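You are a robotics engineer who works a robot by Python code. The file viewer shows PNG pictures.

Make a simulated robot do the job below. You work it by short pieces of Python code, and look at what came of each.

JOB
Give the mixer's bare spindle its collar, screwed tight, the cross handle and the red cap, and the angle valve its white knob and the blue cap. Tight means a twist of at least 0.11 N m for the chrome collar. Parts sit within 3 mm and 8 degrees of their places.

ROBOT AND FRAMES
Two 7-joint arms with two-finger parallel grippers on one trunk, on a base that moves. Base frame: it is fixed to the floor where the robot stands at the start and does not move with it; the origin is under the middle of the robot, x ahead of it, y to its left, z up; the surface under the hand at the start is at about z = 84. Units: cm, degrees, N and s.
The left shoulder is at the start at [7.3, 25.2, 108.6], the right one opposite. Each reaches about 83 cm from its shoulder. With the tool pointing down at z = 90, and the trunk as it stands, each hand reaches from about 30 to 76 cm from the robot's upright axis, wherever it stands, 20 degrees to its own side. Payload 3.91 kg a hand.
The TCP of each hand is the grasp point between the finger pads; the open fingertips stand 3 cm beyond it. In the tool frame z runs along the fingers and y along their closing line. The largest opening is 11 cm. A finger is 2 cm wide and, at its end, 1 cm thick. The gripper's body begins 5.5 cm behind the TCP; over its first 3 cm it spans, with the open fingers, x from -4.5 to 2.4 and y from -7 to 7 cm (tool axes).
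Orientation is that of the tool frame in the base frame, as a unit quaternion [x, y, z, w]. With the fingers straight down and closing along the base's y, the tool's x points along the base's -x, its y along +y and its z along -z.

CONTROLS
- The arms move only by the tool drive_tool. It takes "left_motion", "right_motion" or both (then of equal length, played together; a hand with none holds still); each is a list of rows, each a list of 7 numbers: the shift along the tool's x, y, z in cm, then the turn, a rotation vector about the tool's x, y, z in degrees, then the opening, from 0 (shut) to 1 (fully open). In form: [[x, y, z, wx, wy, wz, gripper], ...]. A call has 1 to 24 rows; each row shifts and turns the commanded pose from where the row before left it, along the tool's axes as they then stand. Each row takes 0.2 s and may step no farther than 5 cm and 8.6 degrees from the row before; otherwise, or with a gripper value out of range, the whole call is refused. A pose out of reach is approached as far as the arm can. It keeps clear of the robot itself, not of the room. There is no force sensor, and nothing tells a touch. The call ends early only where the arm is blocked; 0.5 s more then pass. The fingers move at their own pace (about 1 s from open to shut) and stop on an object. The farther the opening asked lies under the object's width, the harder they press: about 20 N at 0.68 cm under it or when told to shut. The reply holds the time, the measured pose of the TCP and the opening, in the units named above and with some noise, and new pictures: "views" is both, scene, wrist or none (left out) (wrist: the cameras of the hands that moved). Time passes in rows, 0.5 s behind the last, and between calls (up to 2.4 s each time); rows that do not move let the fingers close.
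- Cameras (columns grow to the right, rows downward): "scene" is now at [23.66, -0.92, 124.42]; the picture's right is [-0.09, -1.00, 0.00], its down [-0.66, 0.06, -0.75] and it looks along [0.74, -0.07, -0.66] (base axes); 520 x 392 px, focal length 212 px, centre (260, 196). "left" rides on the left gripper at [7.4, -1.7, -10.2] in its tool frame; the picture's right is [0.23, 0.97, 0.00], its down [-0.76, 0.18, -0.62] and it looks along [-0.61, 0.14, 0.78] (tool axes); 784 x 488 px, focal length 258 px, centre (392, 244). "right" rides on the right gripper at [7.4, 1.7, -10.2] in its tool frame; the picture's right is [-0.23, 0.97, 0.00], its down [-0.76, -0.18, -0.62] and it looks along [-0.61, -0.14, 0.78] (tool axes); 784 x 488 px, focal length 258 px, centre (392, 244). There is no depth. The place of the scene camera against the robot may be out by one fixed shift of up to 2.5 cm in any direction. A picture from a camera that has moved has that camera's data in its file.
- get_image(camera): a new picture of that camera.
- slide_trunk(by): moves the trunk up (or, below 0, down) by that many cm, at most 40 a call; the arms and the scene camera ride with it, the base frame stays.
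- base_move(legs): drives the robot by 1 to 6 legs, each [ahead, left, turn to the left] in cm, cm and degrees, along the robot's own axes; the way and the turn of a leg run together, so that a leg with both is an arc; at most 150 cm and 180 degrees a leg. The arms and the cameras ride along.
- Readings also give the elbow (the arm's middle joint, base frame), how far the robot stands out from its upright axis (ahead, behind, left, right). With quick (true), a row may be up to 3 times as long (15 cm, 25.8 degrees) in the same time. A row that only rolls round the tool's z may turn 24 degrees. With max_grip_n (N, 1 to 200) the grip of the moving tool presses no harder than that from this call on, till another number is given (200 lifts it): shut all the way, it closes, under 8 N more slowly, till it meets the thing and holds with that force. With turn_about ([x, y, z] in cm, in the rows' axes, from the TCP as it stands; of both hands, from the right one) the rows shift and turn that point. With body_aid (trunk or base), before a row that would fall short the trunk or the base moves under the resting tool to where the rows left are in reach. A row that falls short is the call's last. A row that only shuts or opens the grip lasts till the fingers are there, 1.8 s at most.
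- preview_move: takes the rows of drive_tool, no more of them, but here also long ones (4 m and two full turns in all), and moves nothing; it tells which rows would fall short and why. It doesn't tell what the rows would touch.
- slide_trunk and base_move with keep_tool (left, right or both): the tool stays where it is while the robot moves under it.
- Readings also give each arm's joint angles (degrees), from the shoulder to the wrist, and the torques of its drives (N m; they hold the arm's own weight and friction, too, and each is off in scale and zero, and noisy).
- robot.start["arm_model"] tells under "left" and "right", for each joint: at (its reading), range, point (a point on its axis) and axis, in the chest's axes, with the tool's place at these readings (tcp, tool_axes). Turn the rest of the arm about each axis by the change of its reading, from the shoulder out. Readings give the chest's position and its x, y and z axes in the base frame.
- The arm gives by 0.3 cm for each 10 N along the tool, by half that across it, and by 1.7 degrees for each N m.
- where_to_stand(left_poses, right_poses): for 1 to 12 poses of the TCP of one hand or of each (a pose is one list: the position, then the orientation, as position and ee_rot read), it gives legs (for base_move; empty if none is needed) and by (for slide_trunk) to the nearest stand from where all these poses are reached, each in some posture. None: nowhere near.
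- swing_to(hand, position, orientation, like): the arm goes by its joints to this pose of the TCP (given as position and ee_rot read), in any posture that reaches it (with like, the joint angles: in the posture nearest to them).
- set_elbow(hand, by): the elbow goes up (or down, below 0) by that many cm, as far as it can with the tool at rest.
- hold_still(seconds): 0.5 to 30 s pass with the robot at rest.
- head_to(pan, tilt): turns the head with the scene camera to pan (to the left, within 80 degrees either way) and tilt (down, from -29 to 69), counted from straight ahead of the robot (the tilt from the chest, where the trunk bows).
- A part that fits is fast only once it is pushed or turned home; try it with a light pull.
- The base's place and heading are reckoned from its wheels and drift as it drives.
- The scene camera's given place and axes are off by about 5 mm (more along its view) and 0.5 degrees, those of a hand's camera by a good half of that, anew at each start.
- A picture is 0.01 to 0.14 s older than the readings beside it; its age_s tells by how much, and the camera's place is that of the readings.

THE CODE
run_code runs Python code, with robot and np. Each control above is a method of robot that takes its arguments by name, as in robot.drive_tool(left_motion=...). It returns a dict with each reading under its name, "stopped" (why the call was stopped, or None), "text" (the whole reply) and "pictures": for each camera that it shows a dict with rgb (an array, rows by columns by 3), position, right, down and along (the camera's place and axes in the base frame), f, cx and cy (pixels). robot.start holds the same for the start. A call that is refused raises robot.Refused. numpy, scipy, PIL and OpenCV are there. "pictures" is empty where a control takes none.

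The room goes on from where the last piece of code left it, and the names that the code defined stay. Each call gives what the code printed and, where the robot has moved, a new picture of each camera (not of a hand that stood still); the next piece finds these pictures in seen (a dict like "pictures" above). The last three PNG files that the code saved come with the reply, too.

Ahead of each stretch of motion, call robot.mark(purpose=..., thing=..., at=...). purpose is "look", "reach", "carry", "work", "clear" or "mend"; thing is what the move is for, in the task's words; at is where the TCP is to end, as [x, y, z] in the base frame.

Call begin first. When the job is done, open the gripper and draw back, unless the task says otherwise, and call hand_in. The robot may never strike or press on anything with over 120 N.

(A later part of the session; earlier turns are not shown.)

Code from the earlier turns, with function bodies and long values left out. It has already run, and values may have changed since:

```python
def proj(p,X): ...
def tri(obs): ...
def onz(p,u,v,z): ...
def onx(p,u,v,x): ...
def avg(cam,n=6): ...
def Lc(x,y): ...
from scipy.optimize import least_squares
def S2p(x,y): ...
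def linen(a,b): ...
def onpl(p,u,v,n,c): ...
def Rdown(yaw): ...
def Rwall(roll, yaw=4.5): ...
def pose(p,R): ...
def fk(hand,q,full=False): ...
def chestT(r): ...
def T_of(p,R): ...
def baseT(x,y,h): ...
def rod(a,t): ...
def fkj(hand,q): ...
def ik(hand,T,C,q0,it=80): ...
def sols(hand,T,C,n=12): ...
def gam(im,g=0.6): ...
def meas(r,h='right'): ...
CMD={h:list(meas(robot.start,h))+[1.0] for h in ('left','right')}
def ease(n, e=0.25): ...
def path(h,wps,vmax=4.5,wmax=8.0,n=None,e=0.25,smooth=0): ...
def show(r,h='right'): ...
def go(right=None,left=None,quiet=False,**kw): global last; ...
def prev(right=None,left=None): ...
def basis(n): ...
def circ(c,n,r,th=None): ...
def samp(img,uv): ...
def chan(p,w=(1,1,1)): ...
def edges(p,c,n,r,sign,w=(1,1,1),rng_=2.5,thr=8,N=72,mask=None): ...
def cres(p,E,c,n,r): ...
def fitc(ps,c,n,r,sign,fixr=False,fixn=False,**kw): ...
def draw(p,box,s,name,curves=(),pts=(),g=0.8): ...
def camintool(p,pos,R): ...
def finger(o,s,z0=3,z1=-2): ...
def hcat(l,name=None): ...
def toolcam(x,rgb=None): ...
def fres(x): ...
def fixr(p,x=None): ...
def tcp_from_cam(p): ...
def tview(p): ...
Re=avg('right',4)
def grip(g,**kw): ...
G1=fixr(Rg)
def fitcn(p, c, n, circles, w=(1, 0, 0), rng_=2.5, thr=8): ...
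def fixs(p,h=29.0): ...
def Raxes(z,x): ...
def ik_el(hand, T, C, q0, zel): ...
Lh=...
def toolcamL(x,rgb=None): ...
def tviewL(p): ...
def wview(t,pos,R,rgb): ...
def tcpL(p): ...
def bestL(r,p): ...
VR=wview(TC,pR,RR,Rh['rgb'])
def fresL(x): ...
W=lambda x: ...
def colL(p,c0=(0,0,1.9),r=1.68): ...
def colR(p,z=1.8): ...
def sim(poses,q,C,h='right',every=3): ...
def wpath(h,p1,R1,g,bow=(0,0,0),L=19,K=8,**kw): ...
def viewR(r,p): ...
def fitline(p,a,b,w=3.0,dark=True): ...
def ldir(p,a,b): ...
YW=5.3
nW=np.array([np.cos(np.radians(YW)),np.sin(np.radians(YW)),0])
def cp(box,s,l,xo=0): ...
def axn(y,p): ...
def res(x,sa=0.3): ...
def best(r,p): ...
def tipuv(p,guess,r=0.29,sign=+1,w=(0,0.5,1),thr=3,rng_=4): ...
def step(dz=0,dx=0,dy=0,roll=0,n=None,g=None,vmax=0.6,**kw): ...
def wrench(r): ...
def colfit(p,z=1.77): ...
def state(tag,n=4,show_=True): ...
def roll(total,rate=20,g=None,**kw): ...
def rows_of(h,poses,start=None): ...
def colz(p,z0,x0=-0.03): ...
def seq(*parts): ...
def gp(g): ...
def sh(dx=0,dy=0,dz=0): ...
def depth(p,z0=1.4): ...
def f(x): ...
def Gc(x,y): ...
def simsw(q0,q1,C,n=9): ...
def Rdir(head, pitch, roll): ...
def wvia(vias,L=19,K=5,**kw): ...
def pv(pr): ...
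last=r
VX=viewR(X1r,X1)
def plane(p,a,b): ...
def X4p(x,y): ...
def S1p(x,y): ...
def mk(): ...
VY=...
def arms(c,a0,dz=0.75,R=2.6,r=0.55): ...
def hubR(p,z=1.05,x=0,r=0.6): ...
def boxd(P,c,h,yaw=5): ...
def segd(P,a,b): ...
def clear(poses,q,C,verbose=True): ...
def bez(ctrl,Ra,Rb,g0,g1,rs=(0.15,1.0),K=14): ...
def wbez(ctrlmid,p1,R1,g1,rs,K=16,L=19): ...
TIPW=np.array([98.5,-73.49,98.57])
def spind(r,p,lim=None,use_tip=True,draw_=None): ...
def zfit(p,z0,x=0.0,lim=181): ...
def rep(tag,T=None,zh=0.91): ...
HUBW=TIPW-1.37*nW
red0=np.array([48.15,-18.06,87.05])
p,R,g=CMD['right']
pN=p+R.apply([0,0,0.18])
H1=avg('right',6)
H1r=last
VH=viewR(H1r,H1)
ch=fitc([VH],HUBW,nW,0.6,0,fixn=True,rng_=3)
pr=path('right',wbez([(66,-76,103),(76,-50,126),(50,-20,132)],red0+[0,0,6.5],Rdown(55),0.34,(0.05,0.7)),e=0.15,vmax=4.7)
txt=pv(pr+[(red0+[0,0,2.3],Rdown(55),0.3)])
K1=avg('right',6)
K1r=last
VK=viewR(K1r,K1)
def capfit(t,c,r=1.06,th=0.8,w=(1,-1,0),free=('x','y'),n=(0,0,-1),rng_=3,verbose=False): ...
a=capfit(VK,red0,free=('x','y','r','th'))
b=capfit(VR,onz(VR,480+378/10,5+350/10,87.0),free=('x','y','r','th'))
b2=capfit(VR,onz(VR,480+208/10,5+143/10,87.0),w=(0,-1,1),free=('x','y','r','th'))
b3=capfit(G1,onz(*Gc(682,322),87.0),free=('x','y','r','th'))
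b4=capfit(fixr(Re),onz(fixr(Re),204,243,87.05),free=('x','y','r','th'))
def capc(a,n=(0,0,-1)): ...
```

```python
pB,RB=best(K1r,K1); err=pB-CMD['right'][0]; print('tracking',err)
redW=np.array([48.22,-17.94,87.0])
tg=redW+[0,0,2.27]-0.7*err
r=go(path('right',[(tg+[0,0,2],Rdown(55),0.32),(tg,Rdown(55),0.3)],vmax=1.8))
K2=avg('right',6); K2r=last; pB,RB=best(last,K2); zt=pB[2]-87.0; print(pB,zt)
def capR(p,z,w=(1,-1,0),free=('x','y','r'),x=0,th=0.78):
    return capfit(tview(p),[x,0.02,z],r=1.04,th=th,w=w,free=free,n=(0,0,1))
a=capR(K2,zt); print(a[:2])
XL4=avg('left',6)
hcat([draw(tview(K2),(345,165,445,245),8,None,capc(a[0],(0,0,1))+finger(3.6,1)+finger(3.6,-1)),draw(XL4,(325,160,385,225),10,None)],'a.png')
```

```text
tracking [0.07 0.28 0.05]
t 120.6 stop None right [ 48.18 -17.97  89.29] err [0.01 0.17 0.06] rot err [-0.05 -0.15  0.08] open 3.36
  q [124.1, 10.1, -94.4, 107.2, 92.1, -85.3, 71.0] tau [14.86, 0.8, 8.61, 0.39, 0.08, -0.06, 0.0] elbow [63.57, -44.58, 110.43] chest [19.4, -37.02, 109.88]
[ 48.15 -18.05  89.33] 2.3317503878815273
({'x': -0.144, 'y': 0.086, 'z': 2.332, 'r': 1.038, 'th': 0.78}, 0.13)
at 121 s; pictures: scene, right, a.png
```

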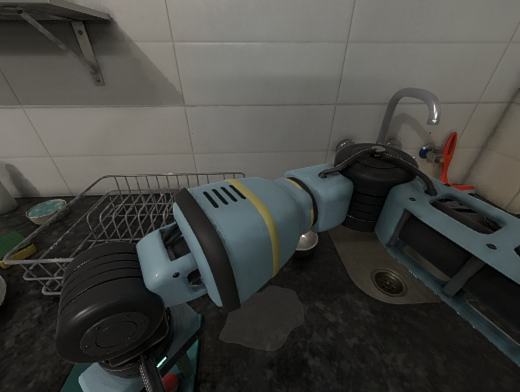

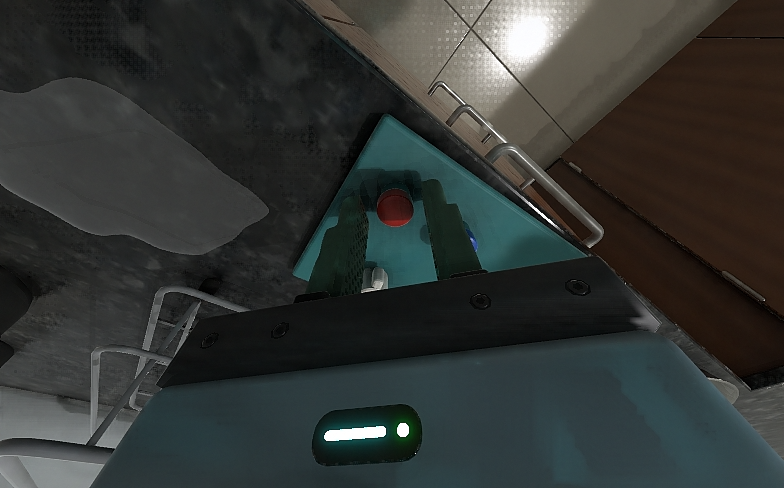

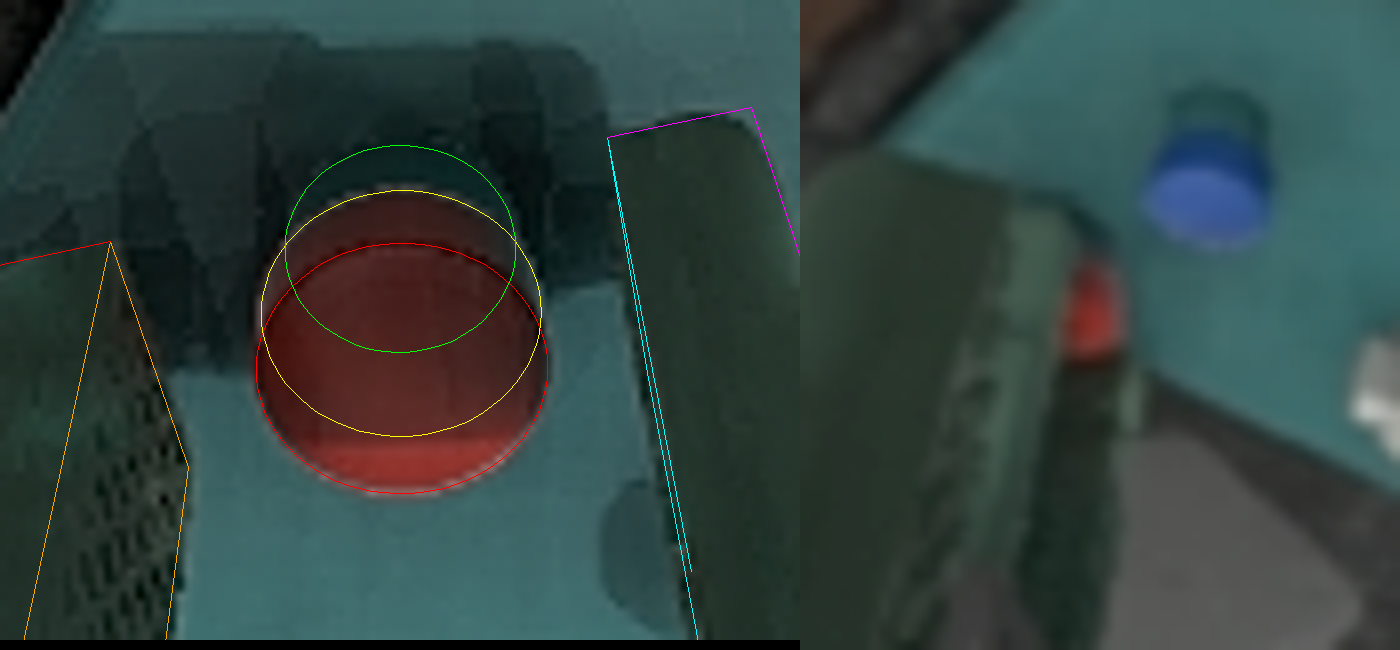

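```python
r=go(seq(lambda:sh(-0.13,0.07,0.13),lambda:sh()),max_grip_n=6,quiet=True); K3=avg('right',4); print('before',capR(K3,2.2)[:2])
r=grip(0.0); K4=avg('right',4); print('gripped',capR(K4,2.2)[:2])
robot.mark(purpose='carry',thing='red cap to the cross handle',at=[94.2,-73.9,98.6])
p,R,g=CMD['right']; r=go(path('right',[(p+[0,0,2.5],R,0)],vmax=1.0)); K5=avg('right',6); K5r=last; a=capR(K5,2.2); print('lifted',a[:2])
XL5=avg('left',6)
hcat([draw(tview(K4),(355,170,435,240),7,None),draw(tview(K5),(355,170,435,240),7,None,capc(a[0],(0,0,1))),draw(XL5,(335,170,375,230),8,None)],'a.png')
```

```text
before ({'x': 0.011, 'y': 0.1, 'z': 2.2, 'r': 1.038, 'th': 0.78}, 0.13)
t 122.6 stop None right [ 48.18 -18.06  89.14] err [-0.01 -0.07  0.04] rot err [-0.05 -0.15  0.08] open 2.04
  q [123.9, 9.9, -94.5, 106.8, 91.9, -85.2, 70.7] tau [14.69, 0.18, 8.48, 0.13, 0.04, -0.12, -0.01] elbow [63.33, -44.72, 110.68] chest [19.4, -37.02, 109.88]
gripped ({'x': -0.002, 'y': 0.024, 'z': 2.2, 'r': 1.041, 'th': 0.78}, 0.12)
t 123.7 stop None right [ 48.08 -18.04  91.64] err [-0.11 -0.05  0.04] rot err [-0.05 -0.15  0.08] open 2.04
  q [127.2, 9.8, -92.8, 106.6, 95.5, -86.4, 70.6] tau [15.12, 0.08, 8.46, -0.45, 0.13, -0.16, 0.09] elbow [63.37, -44.65, 112.09] chest [19.59, -37.11, 109.67]
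lifted ({'x': 0.005, 'y': 0.028, 'z': 2.2, 'r': 1.041, 'th': 0.78}, 0.21)
at 124 s; pictures: scene, right, a.png
```

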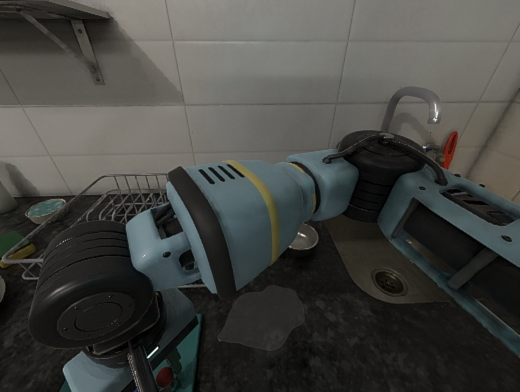

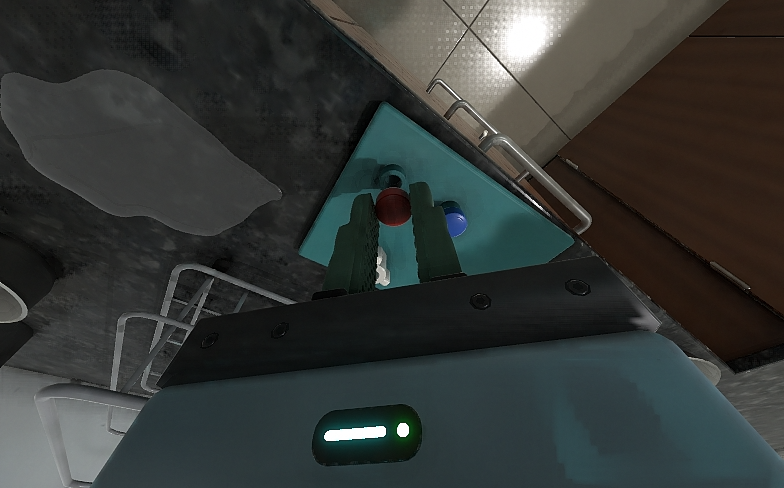

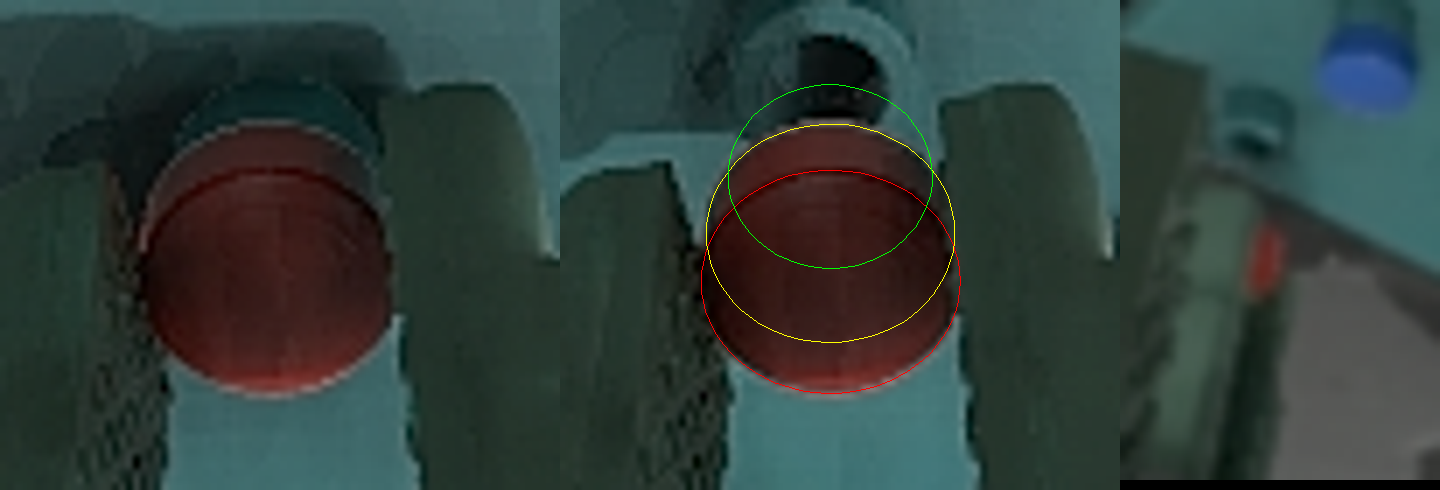

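```python
HUBW=np.array([97.14,-73.63,98.55])
pr=path('right',wbez([(50,-20,132),(76,-52,127),(66,-76,102)],HUBW-7.0*nW,Rwall(-45,YW),0,(0.27,0.9)),e=0.15,vmax=4.7); print(len(pr))
clear(pr,np.array(last['right_joint angles']),chestT(last),verbose=False); txt=pv(pr); print(txt)
def ringfit(r,p,W,Cs,lim=999,name='a.png',box=(345,130,445,240),nw=None,thr=6,w=(1,1,1)):
    t=tview(p); pR,RR=best(r,p); tt=RR.inv().apply(W-pR); n=RR.inv().apply(nW if nw is None else nw); x=tt[:2].copy()
    for it in range(4):
        c=np.r_[x,tt[2]]
        Es=[edges(t,c+d*n,n,r_,sg,w=w,rng_=3.5 if it==0 else 1.8,thr=thr,mask=lambda E,th:E[:,1]<lim) for d,r_,sg in Cs]
        s=least_squares(lambda x:np.concatenate([cres(t,E,np.r_[x,tt[2]]+d*n,n,r_) for E,(d,r_,sg) in zip(Es,Cs) if len(E)]),x,loss='cauchy',f_scale=0.3); x=s.x
    c=np.r_[x,tt[2]]
    if name: draw(t,box,10,name,[circ(c+d*n,n,r_) for d,r_,sg in Cs],Es)
    print('by readings',tt,'by picture',c,'n',np.degrees(n[:2]),'res',round(np.median(np.abs(s.fun)),2),[len(E) for E in Es]); return c
if 'short' not in txt:
    r=go(pr); M1=avg('right',6); M1r=last; print(capR(M1,2.2)[:2])
    c=ringfit(M1r,M1,HUBW,[(0,0.61,0),(0,1.1,-1)],lim=186)
```

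```text
20
{'rack': (6.4, 5, 0), 'counter': (3.7, 0, 0), 'cup': (11.9, 11, 0), 'lever': (5.5, 15, 0), 'spout': (3.5, 15, 4)}
every row is in reach
t 128.1 stop None right [ 90.37 -74.16  98.48] err [ 0.2   0.12 -0.07] rot err [ 0.02 -0.17 -0.04] open 2.04
  q [140.7, 104.8, -123.1, 105.9, -30.7, -29.3, 69.7] tau [3.2, -6.36, 9.28, 1.46, -0.35, -0.62, -0.03] elbow [44.68, -89.62, 105.16] chest [19.6, -37.06, 109.66]
({'x': -0.009, 'y': 0.03, 'z': 2.2, 'r': 1.041, 'th': 0.78}, 0.2)
by readings [-0.01 -0.14  6.75] by picture [ 0.03 -0.18  6.75] n [0.21 0.02] res 0.3 [71, 52]
at 128 s; pictures: scene, right, a.png
```

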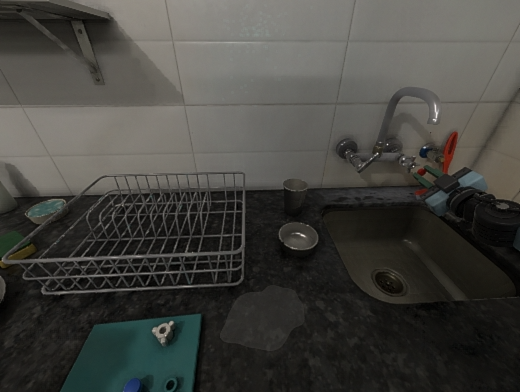

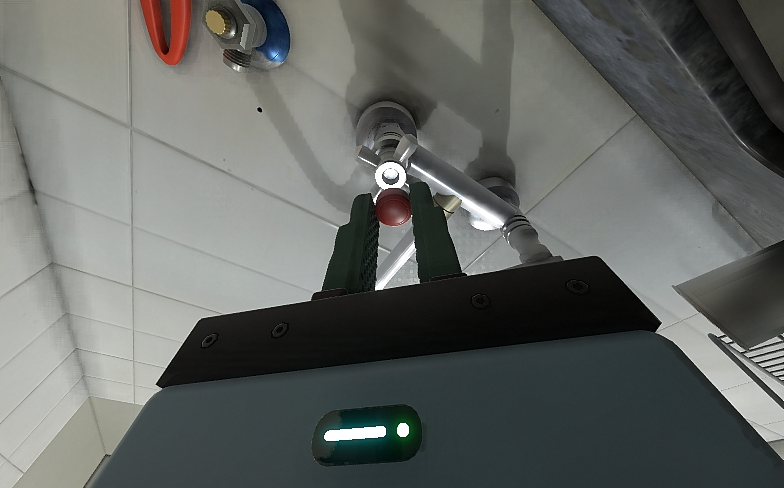

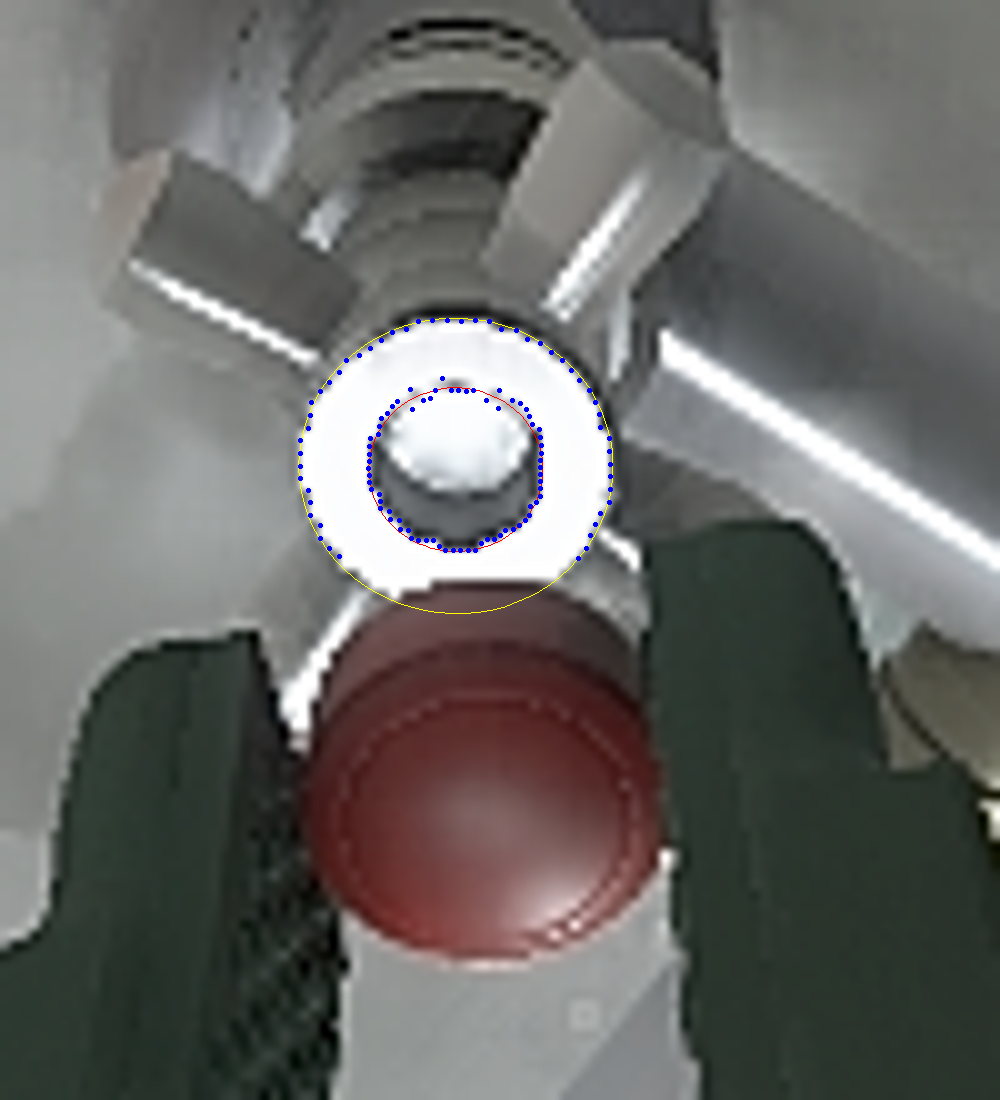

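```python
p,R,g=CMD['right']; tg=p+R.apply([c[0]+0.01,c[1]-0.03,c[2]-4.2])
r=go(path('right',[(tg-1.2*nW,R,0),(tg,R,0)],vmax=1.2)); M2=avg('right',6); M2r=last; print(capR(M2,2.2)[:2])
c=ringfit(M2r,M2,HUBW,[(0,1.1,-1)],lim=188); spind(M2r,M2,lim=160,use_tip=False)
```

```text
t 129.0 stop None right [ 92.8  -74.22  98.68] err [ 0.08 -0.    0.02] rot err [ 0.02 -0.17 -0.04] open 2.04
  q [141.4, 100.7, -124.3, 100.6, -31.8, -28.2, 73.2] tau [4.55, -6.3, 9.15, 0.72, -0.5, -0.61, 0.03] elbow [46.82, -88.9, 105.69] chest [19.61, -37.06, 109.66]
({'x': -0.011, 'y': 0.03, 'z': 2.2, 'r': 1.039, 'th': 0.78}, 0.19)
by readings [-0.13  0.15  4.29] by picture [0.04 0.01 4.29] n [0.12 0.  ] res 0.53 [10]
by readings [-0.15  0.15  5.65] by picture [-0.08  0.19  5.65] n [0.12 0.  ] res 0.25 [0, 13, 15, 22]
at 129 s; pictures: scene, right, a.png
```

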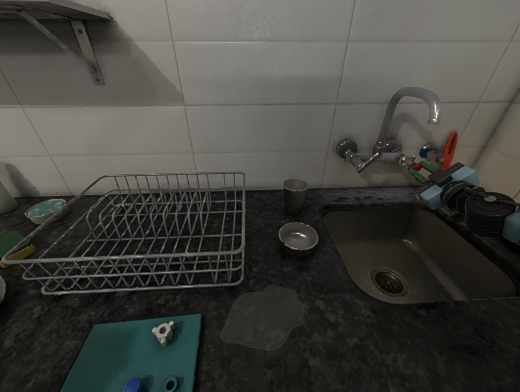

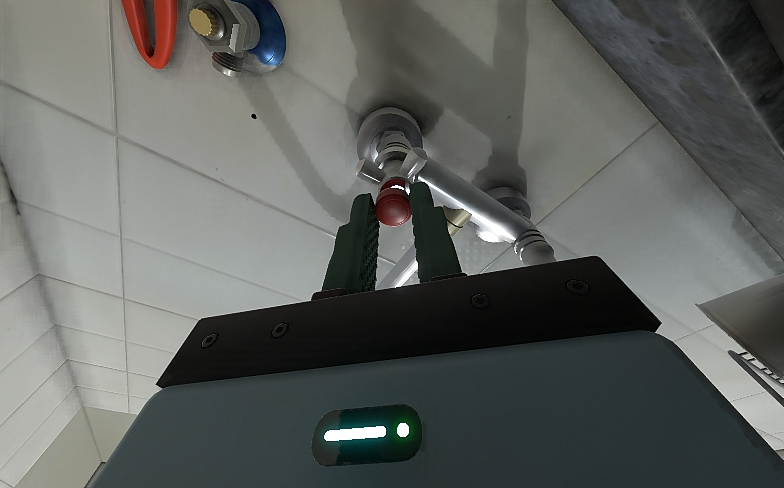

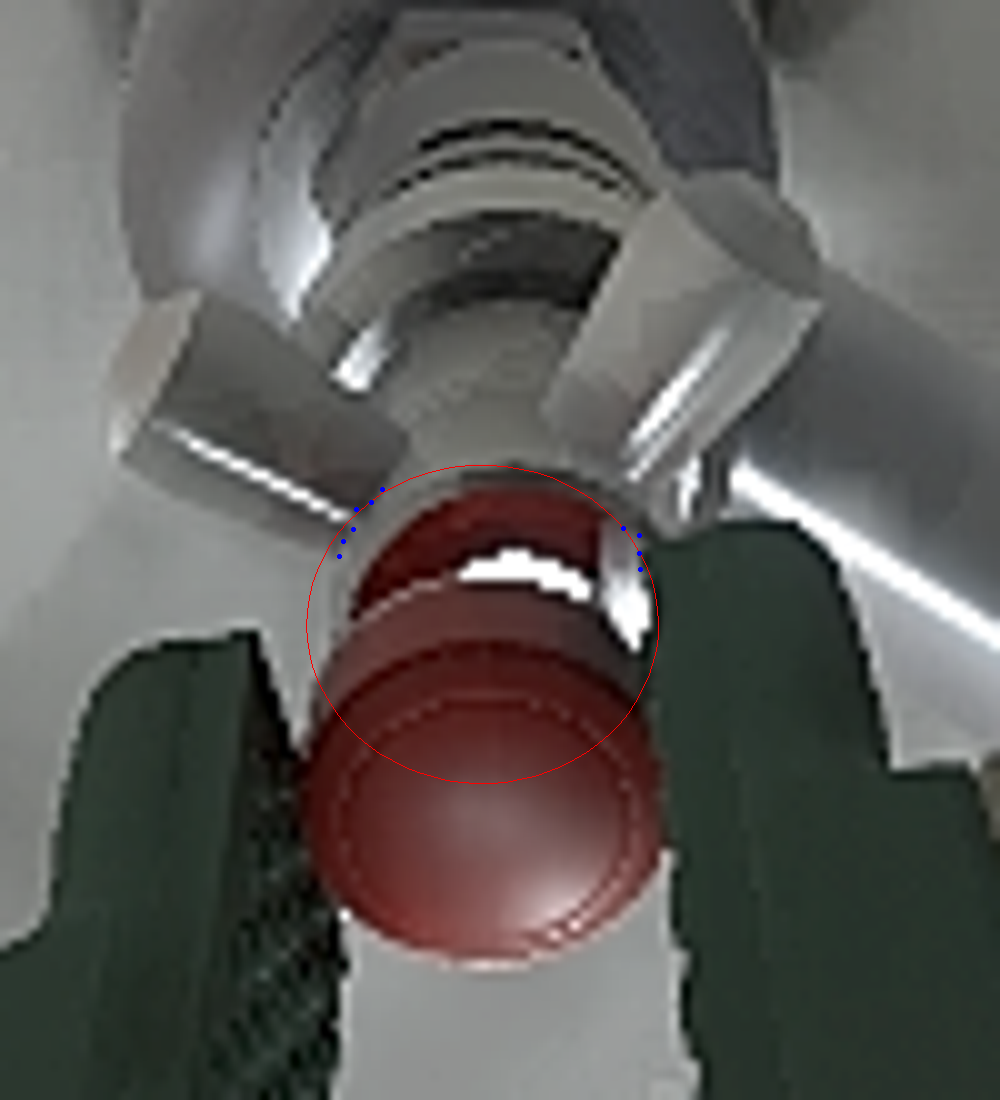

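```python
p,R,g=CMD['right']; tg=p+R.apply([-0.08,0.15,0.3])
r=go(path('right',[(tg,R,0)],vmax=0.25)); M3=avg('right',6); M3r=last
c=spind(M3r,M3,lim=162,use_tip=False); zh=c[2]-1.37
draw(tview(M3),(345,130,445,240),10,'a.png',[circ([0,0.03,zh],[0,0,1],1.1),circ([c[0],c[1],zh],[0,0,1],1.1)])
```

```text
t 129.7 stop None right [ 93.19 -73.9   98.51] err [ 0.18  0.13 -0.1 ] rot err [ 0.17 -0.1  -0.04] open 2.04
  q [141.4, 99.8, -124.7, 100.1, -32.0, -28.7, 74.0] tau [4.43, -6.22, 9.41, 0.84, -0.32, -0.65, -0.08] elbow [47.08, -88.52, 105.7] chest [19.61, -37.06, 109.66]
by readings [-0.01 -0.05  5.27] by picture [ 0.04 -0.    5.27] n [0.07 0.11] res 0.24 [0, 13, 15, 24]
at 130 s; pictures: scene, right, a.png
```

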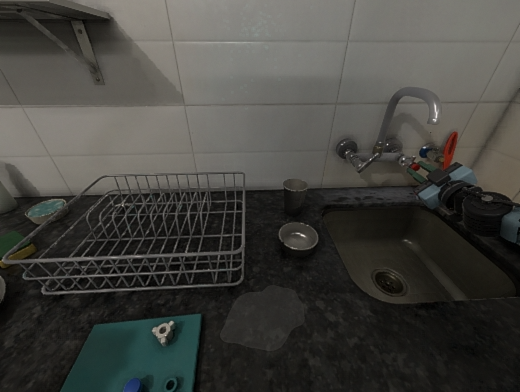

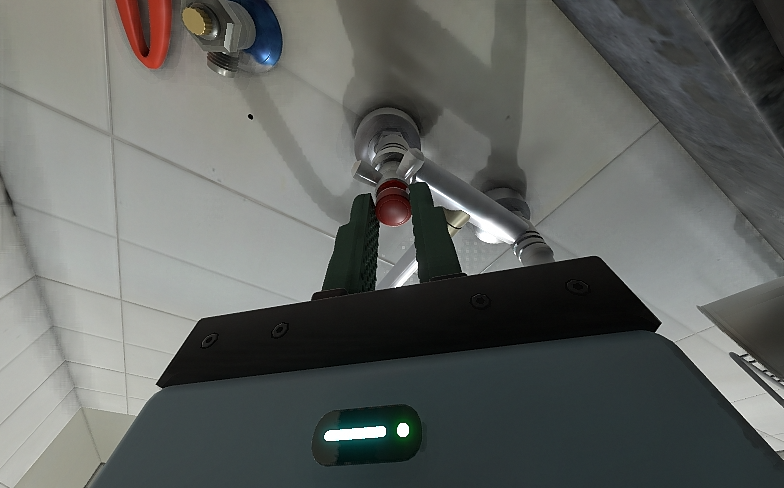

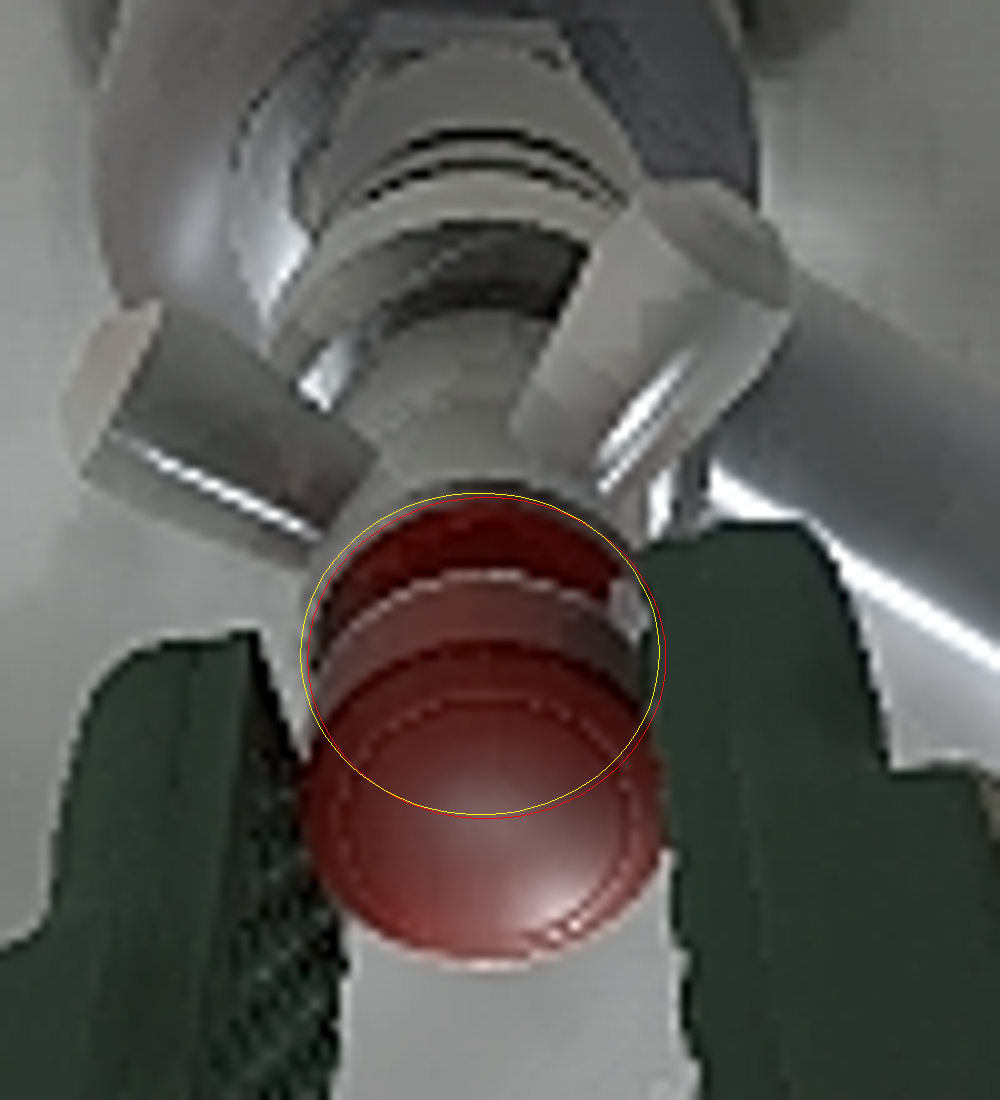

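```python
robot.mark(purpose='work',thing='press the red cap into the cross handle',at=[94.2,-73.9,98.6])
r=step(dz=0.55,dx=0.02,dy=-0.02,vmax=0.25); M4,a=rep('in 0.55'); M4r=last; z4=zfit(M4,a,lim=166); c4=capR(M4,2.2)[0]; print(z4,c4)
ims=[M4]
if abs(c4['x'])<0.1 and abs(c4['y']-0.03)<0.06:
    r=go(seq(lambda:sh(),lambda:path('right',[(CMD['right'][0]+0.65*nW,CMD['right'][1],0)],vmax=0.25)),max_grip_n=16); M5,a=rep('in 1.2'); M5r=last; print(zfit(M5,a,lim=168),capR(M5,2.2)[0]); ims.append(M5)
hcat([draw(tview(q),(350,140,440,235),8,None) for q in ims],'a.png')
```

```text
t 130.6 stop None right [ 93.65 -74.2   98.51] err [ 0.09 -0.19 -0.1 ] rot err [-0.02 -0.08 -0.22] open 2.04
  q [141.4, 99.0, -125.0, 99.1, -32.3, -28.7, 74.8] tau [5.11, -6.65, 9.18, 0.96, -0.41, -0.55, -0.01] elbow [47.63, -88.29, 106.19] chest [19.6, -37.06, 109.66]
in 0.55 tip at z: readings 4.87 cmd 4.97
(array([-0.04,  4.99]), np.float64(0.18), [0, 16, 19]) {'x': -0.014, 'y': 0.027, 'z': 2.2, 'r': 1.039, 'th': 0.78}
t 131.7 stop None right [ 94.08 -73.96  98.61] err [-0.13 -0.01 -0.  ] rot err [-0.09 -0.12 -0.14] open 1.98
  q [141.4, 98.0, -125.3, 98.0, -32.8, -28.6, 75.9] tau [5.53, -7.36, 9.82, 0.21, -0.36, -0.59, -0.07] elbow [47.95, -88.12, 106.42] chest [19.26, -37.06, 109.77]
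in 1.2 tip at z: readings 4.57 cmd 4.32
(array([-0.01,  4.52]), np.float64(0.17), [0, 18, 22]) {'x': 0.023, 'y': 0.038, 'z': 2.2, 'r': 1.064, 'th': 0.78}
at 132 s; pictures: scene, right, a.png
```

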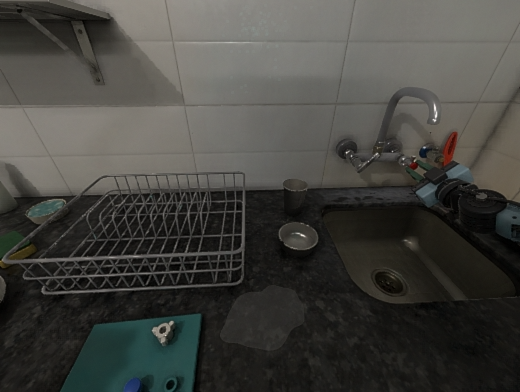

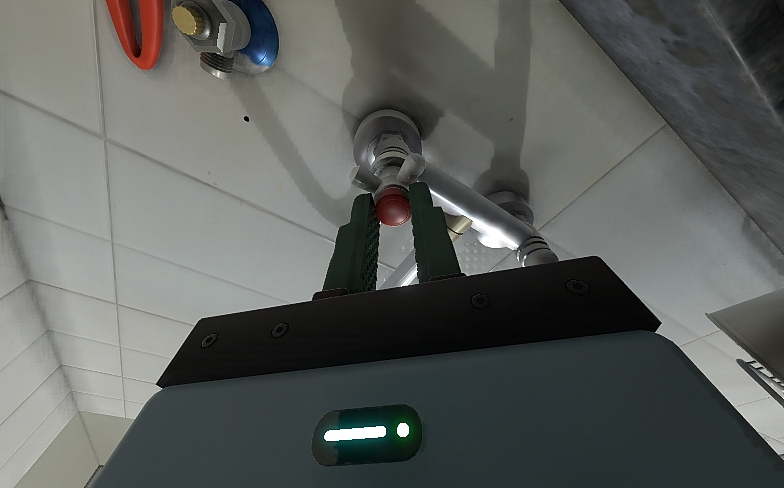

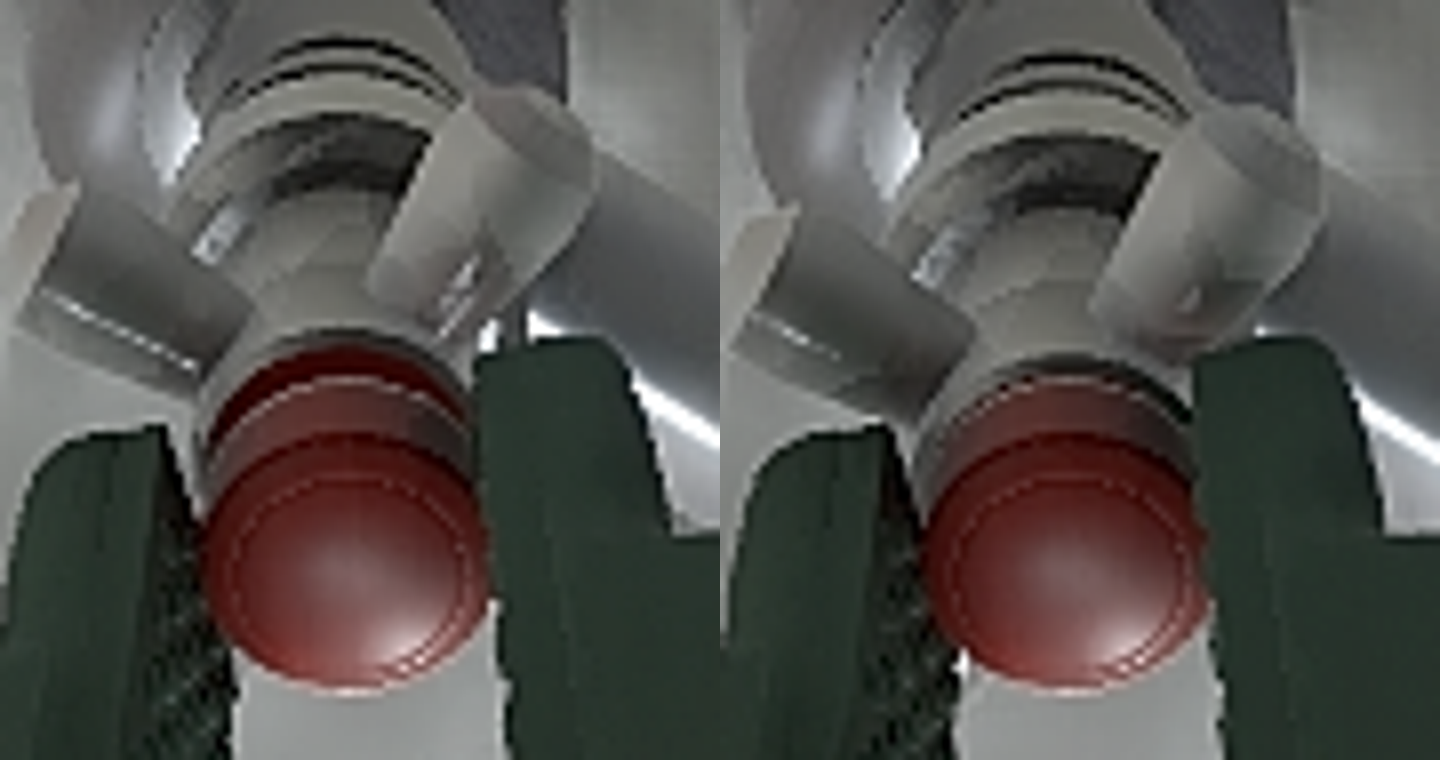

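```python
r=step(dz=0.5,vmax=0.25,max_grip_n=20); M6,a=rep('press'); M6r=last; z6=zfit(M6,a,lim=168); print(z6,capR(M6,2.2)[0])
draw(tview(M6),(350,140,440,235),9,'a.png')
```

```text
t 132.2 stop None right [ 94.13 -73.96  98.62] err [-0.57 -0.06  0.01] rot err [ 0.02 -0.17 -0.04] open 1.97
  q [141.3, 97.7, -125.4, 97.6, -33.0, -28.4, 76.4] tau [6.02, -10.27, 10.71, -0.67, -0.25, -0.61, -0.02] elbow [48.27, -88.19, 106.36] chest [19.25, -37.0, 109.74]
press tip at z: readings 4.49 cmd 3.82
(array([-0.  ,  4.45]), np.float64(0.11), [0, 17, 20]) {'x': 0.005, 'y': 0.039, 'z': 2.2, 'r': 1.046, 'th': 0.78}
at 132 s; pictures: scene, a.png
```

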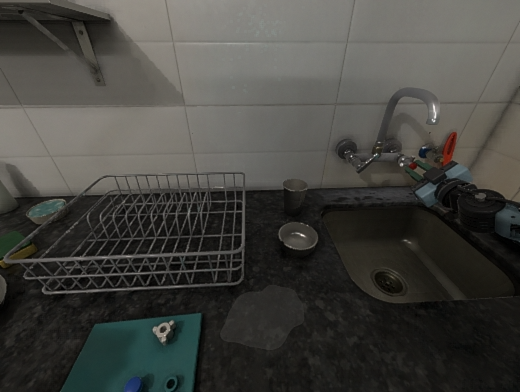

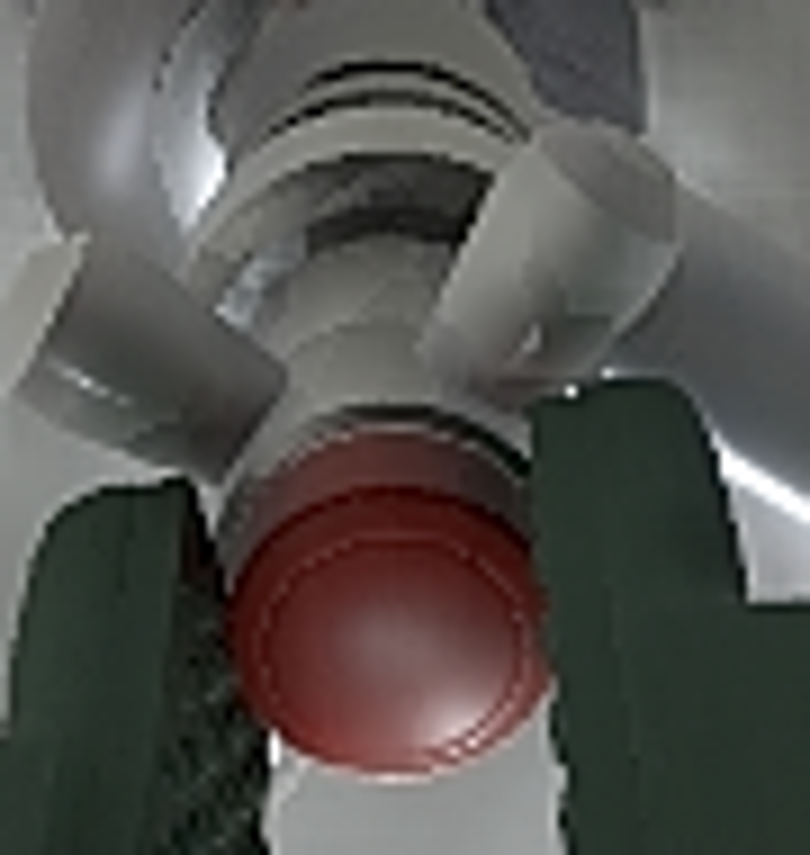

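```python
back=(z6[0][1]+0.16)-(TIPW-CMD['right'][0])@nW; print(back)
r=step(dz=-back,vmax=0.4); M7,a=rep('pull'); M7r=last; z7=zfit(M7,a,lim=168); print(z7,capR(M7,2.2)[0])
if abs(z7[0][1]-z6[0][1])<0.07:
    p,R,g=CMD['right']
    pr=seq(lambda:gp(0.34),lambda:path('right',[(p-5.5*nW,R,0.4)],vmax=2.5))
    robot.mark(purpose='clear',thing='red cap',at=[float(x) for x in p-5.5*nW])
    r=go(pr); M8=avg('right',6); M8r=last; VM=viewR(M8r,M8)
    hcat([draw(tview(M7),(350,140,440,235),8,None),draw(VM,(350,115,440,210),8,None)],'a.png')
```

```text
0.7898113547223731
t 133.0 stop None right [ 94.06 -73.94  98.63] err [0.14 0.03 0.02] rot err [ 0.02 -0.17 -0.04] open 1.97
  q [141.0, 98.3, -124.8, 98.3, -32.8, -28.4, 75.8] tau [5.24, -6.93, 9.7, 0.2, -0.44, -0.62, 0.0] elbow [48.02, -88.32, 105.99] chest [19.47, -37.05, 109.64]
pull tip at z: readings 4.55 cmd 4.61
(array([-0.03,  4.61]), np.float64(0.14), [0, 18, 21]) {'x': -0.036, 'y': 0.031, 'z': 2.2, 'r': 1.021, 'th': 0.78}
at 133 s; pictures: scene
```

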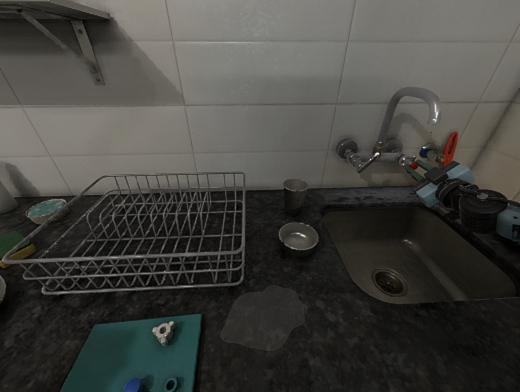

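```python
hcat([draw(tview(q),(372,150,418,232),10,None,g=0.7) for q in (M5,M6,M7)],'a.png')
for q in (M4,M5,M6,M7):
    col=q['rgb'][160:230,392:396].astype(float).mean(1); print(np.round(col[18:40,0]).astype(int)); print(np.round(col[18:40,1]).astype(int))
```

```text
[ 84  90 102  21  36  30  32  35  26 105  50  59  61  62  64  68  37  47  53  55  58  73]
[ 86  90 103  20  30  11   3   3   0  81  24  29  30  30  30  34   2   9  13  13  14  28]
[74 77 81 86 85 98 40 20 19 90 44 54 55 55 57 61 33 43 48 52 54 68]
[75 78 81 86 86 98 40 20 14 77 23 28 28 28 29 31  2  8 11 12 13 26]
[78 80 82 87 87 93 91 15 20 93 42 54 55 56 58 61 33 45 50 54 57 70]
[78 80 82 88 88 93 91 15 17 82 23 30 29 29 30 31  1 10 12 12 14 28]
[76 79 83 87 88 94 17 34 16 96 45 54 55 56 58 60 32 44 50 53 56 69]
[76 79 84 88 89 94 16 28  2 77 23 29 29 29 30 31  1 10 12 13 14 26]
at 133 s; pictures: a.png
```

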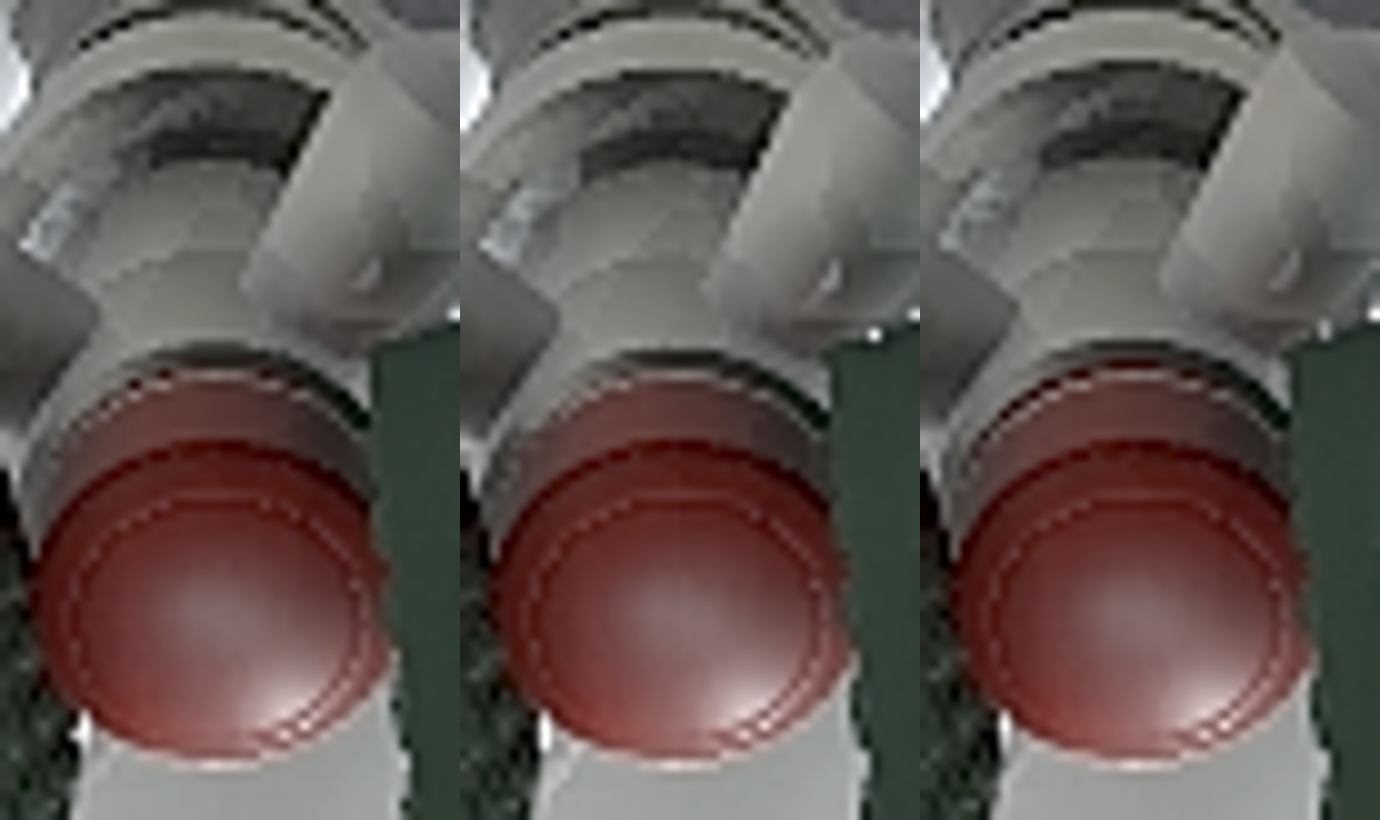

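```python
def mv(dz=0,dx=0,dy=0,g=None,vmax=0.5):
    p,R,g0=CMD['right']; return path('right',[(p+R.apply([dx,dy,dz]),R,g0 if g is None else g)],vmax=vmax)
robot.mark(purpose='work',thing='press the red cap home with the fingertips',at=[93.2,-74.0,98.6])
pr=seq(lambda:mv(0.3),lambda:gp(0.28),lambda:mv(-1.6,vmax=0.9))
r=go(pr); N1,a=rep('backed'); N1r=last
pr=seq(lambda:gp(0.0),lambda:mv(1.15,vmax=0.3))
r=go(pr); N2,a=rep('pressed'); N2r=last
hcat([draw(tview(q),(360,140,430,232),10,None,g=0.7) for q in (N1,N2)],'a.png')
```

```text
t 134.5 stop None right [ 92.64 -74.16  98.61] err [ 0.02 -0.07 -0.  ] rot err [-0.06 -0.19 -0.11] open 3.07
  q [140.2, 100.8, -123.3, 101.0, -32.0, -28.4, 73.5] tau [4.11, -5.72, 9.33, 1.19, -0.45, -0.71, -0.03] elbow [46.73, -88.61, 106.09] chest [19.48, -37.06, 109.64]
backed tip at z: readings 5.87 cmd 5.91
t 136.1 stop None right [ 93.07 -73.92  98.58] err [-0.7   0.07 -0.03] rot err [ 0.   -0.34 -0.12] open 0.0
  q [140.1, 99.4, -123.9, 99.6, -32.9, -28.6, 75.2] tau [5.16, -9.24, 10.05, -1.78, -0.05, -0.65, 0.0] elbow [47.54, -88.53, 105.95] chest [19.26, -37.13, 109.77]
pressed tip at z: readings 5.45 cmd 4.76
at 136 s; pictures: scene, right, a.png
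```

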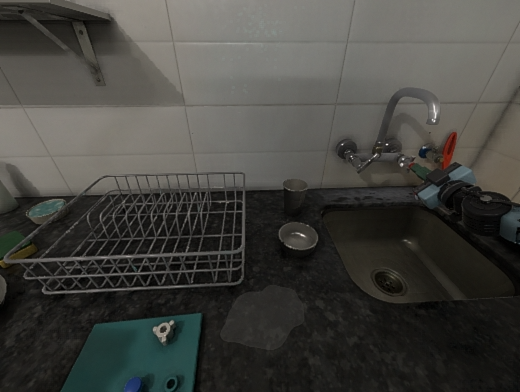

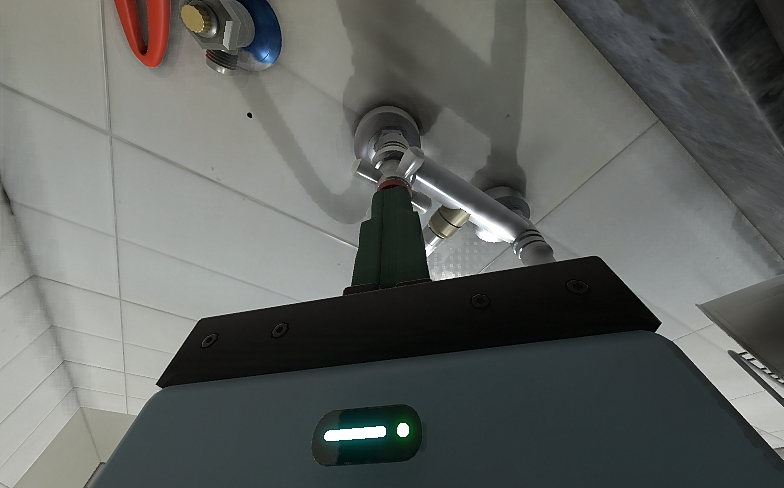

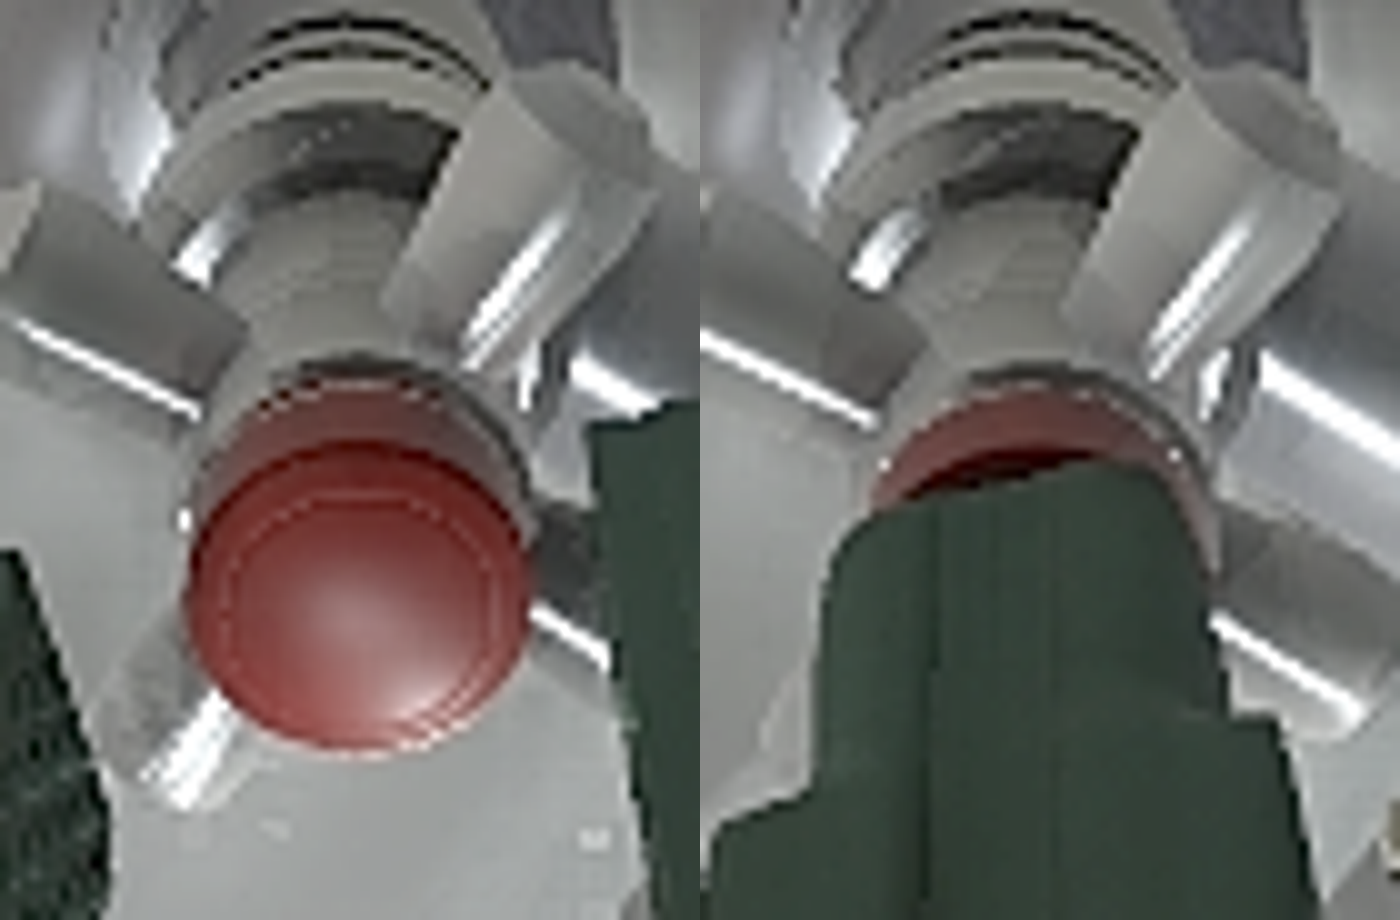

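```python
r=go(mv(0.35,vmax=0.25)); N3,a=rep('35 N'); N3r=last; print(zfit(N2,5.45,lim=164),zfit(N3,a,lim=164))
r=go(seq(lambda:mv(-1.3,vmax=0.7),lambda:gp(0.28),lambda:mv(1.2,vmax=0.7))); N4,a=rep('open, round the cap'); N4r=last; print(zfit(N4,a,lim=168))
hcat([draw(tview(q),(372,150,418,232),10,None,g=0.7) for q in (N2,N3,N4)],'a.png')
```

```text
t 136.7 stop None right [ 93.08 -73.92  98.58] err [-1.04  0.03 -0.03] rot err [ 0.01 -0.16 -0.19] open 0.0
  q [140.0, 99.3, -123.8, 99.5, -32.7, -28.7, 75.2] tau [6.33, -10.82, 11.43, -2.1, -0.28, -0.68, -0.05] elbow [47.5, -88.36, 106.27] chest [19.23, -37.1, 109.73]
35 N tip at z: readings 5.43 cmd 4.41
(array([-0.01,  5.71]), np.float64(0.17), [8, 16, 18]) (array([-0.01,  5.64]), np.float64(0.23), [9, 16, 20])
t 138.5 stop None right [ 94.17 -73.9   98.49] err [ 0.15  0.06 -0.12] rot err [-0.13 -0.23 -0.04] open 3.08
  q [139.6, 97.9, -123.7, 98.0, -33.1, -28.6, 76.5] tau [4.97, -5.97, 9.48, 0.5, -0.25, -0.7, -0.03] elbow [47.9, -88.16, 106.51] chest [19.49, -37.06, 109.7]
open, round the cap tip at z: readings 4.42 cmd 4.51
(array([-0.11,  4.65]), np.float64(0.16), [0, 18, 21])
at 138 s; pictures: scene, right, a.png
```

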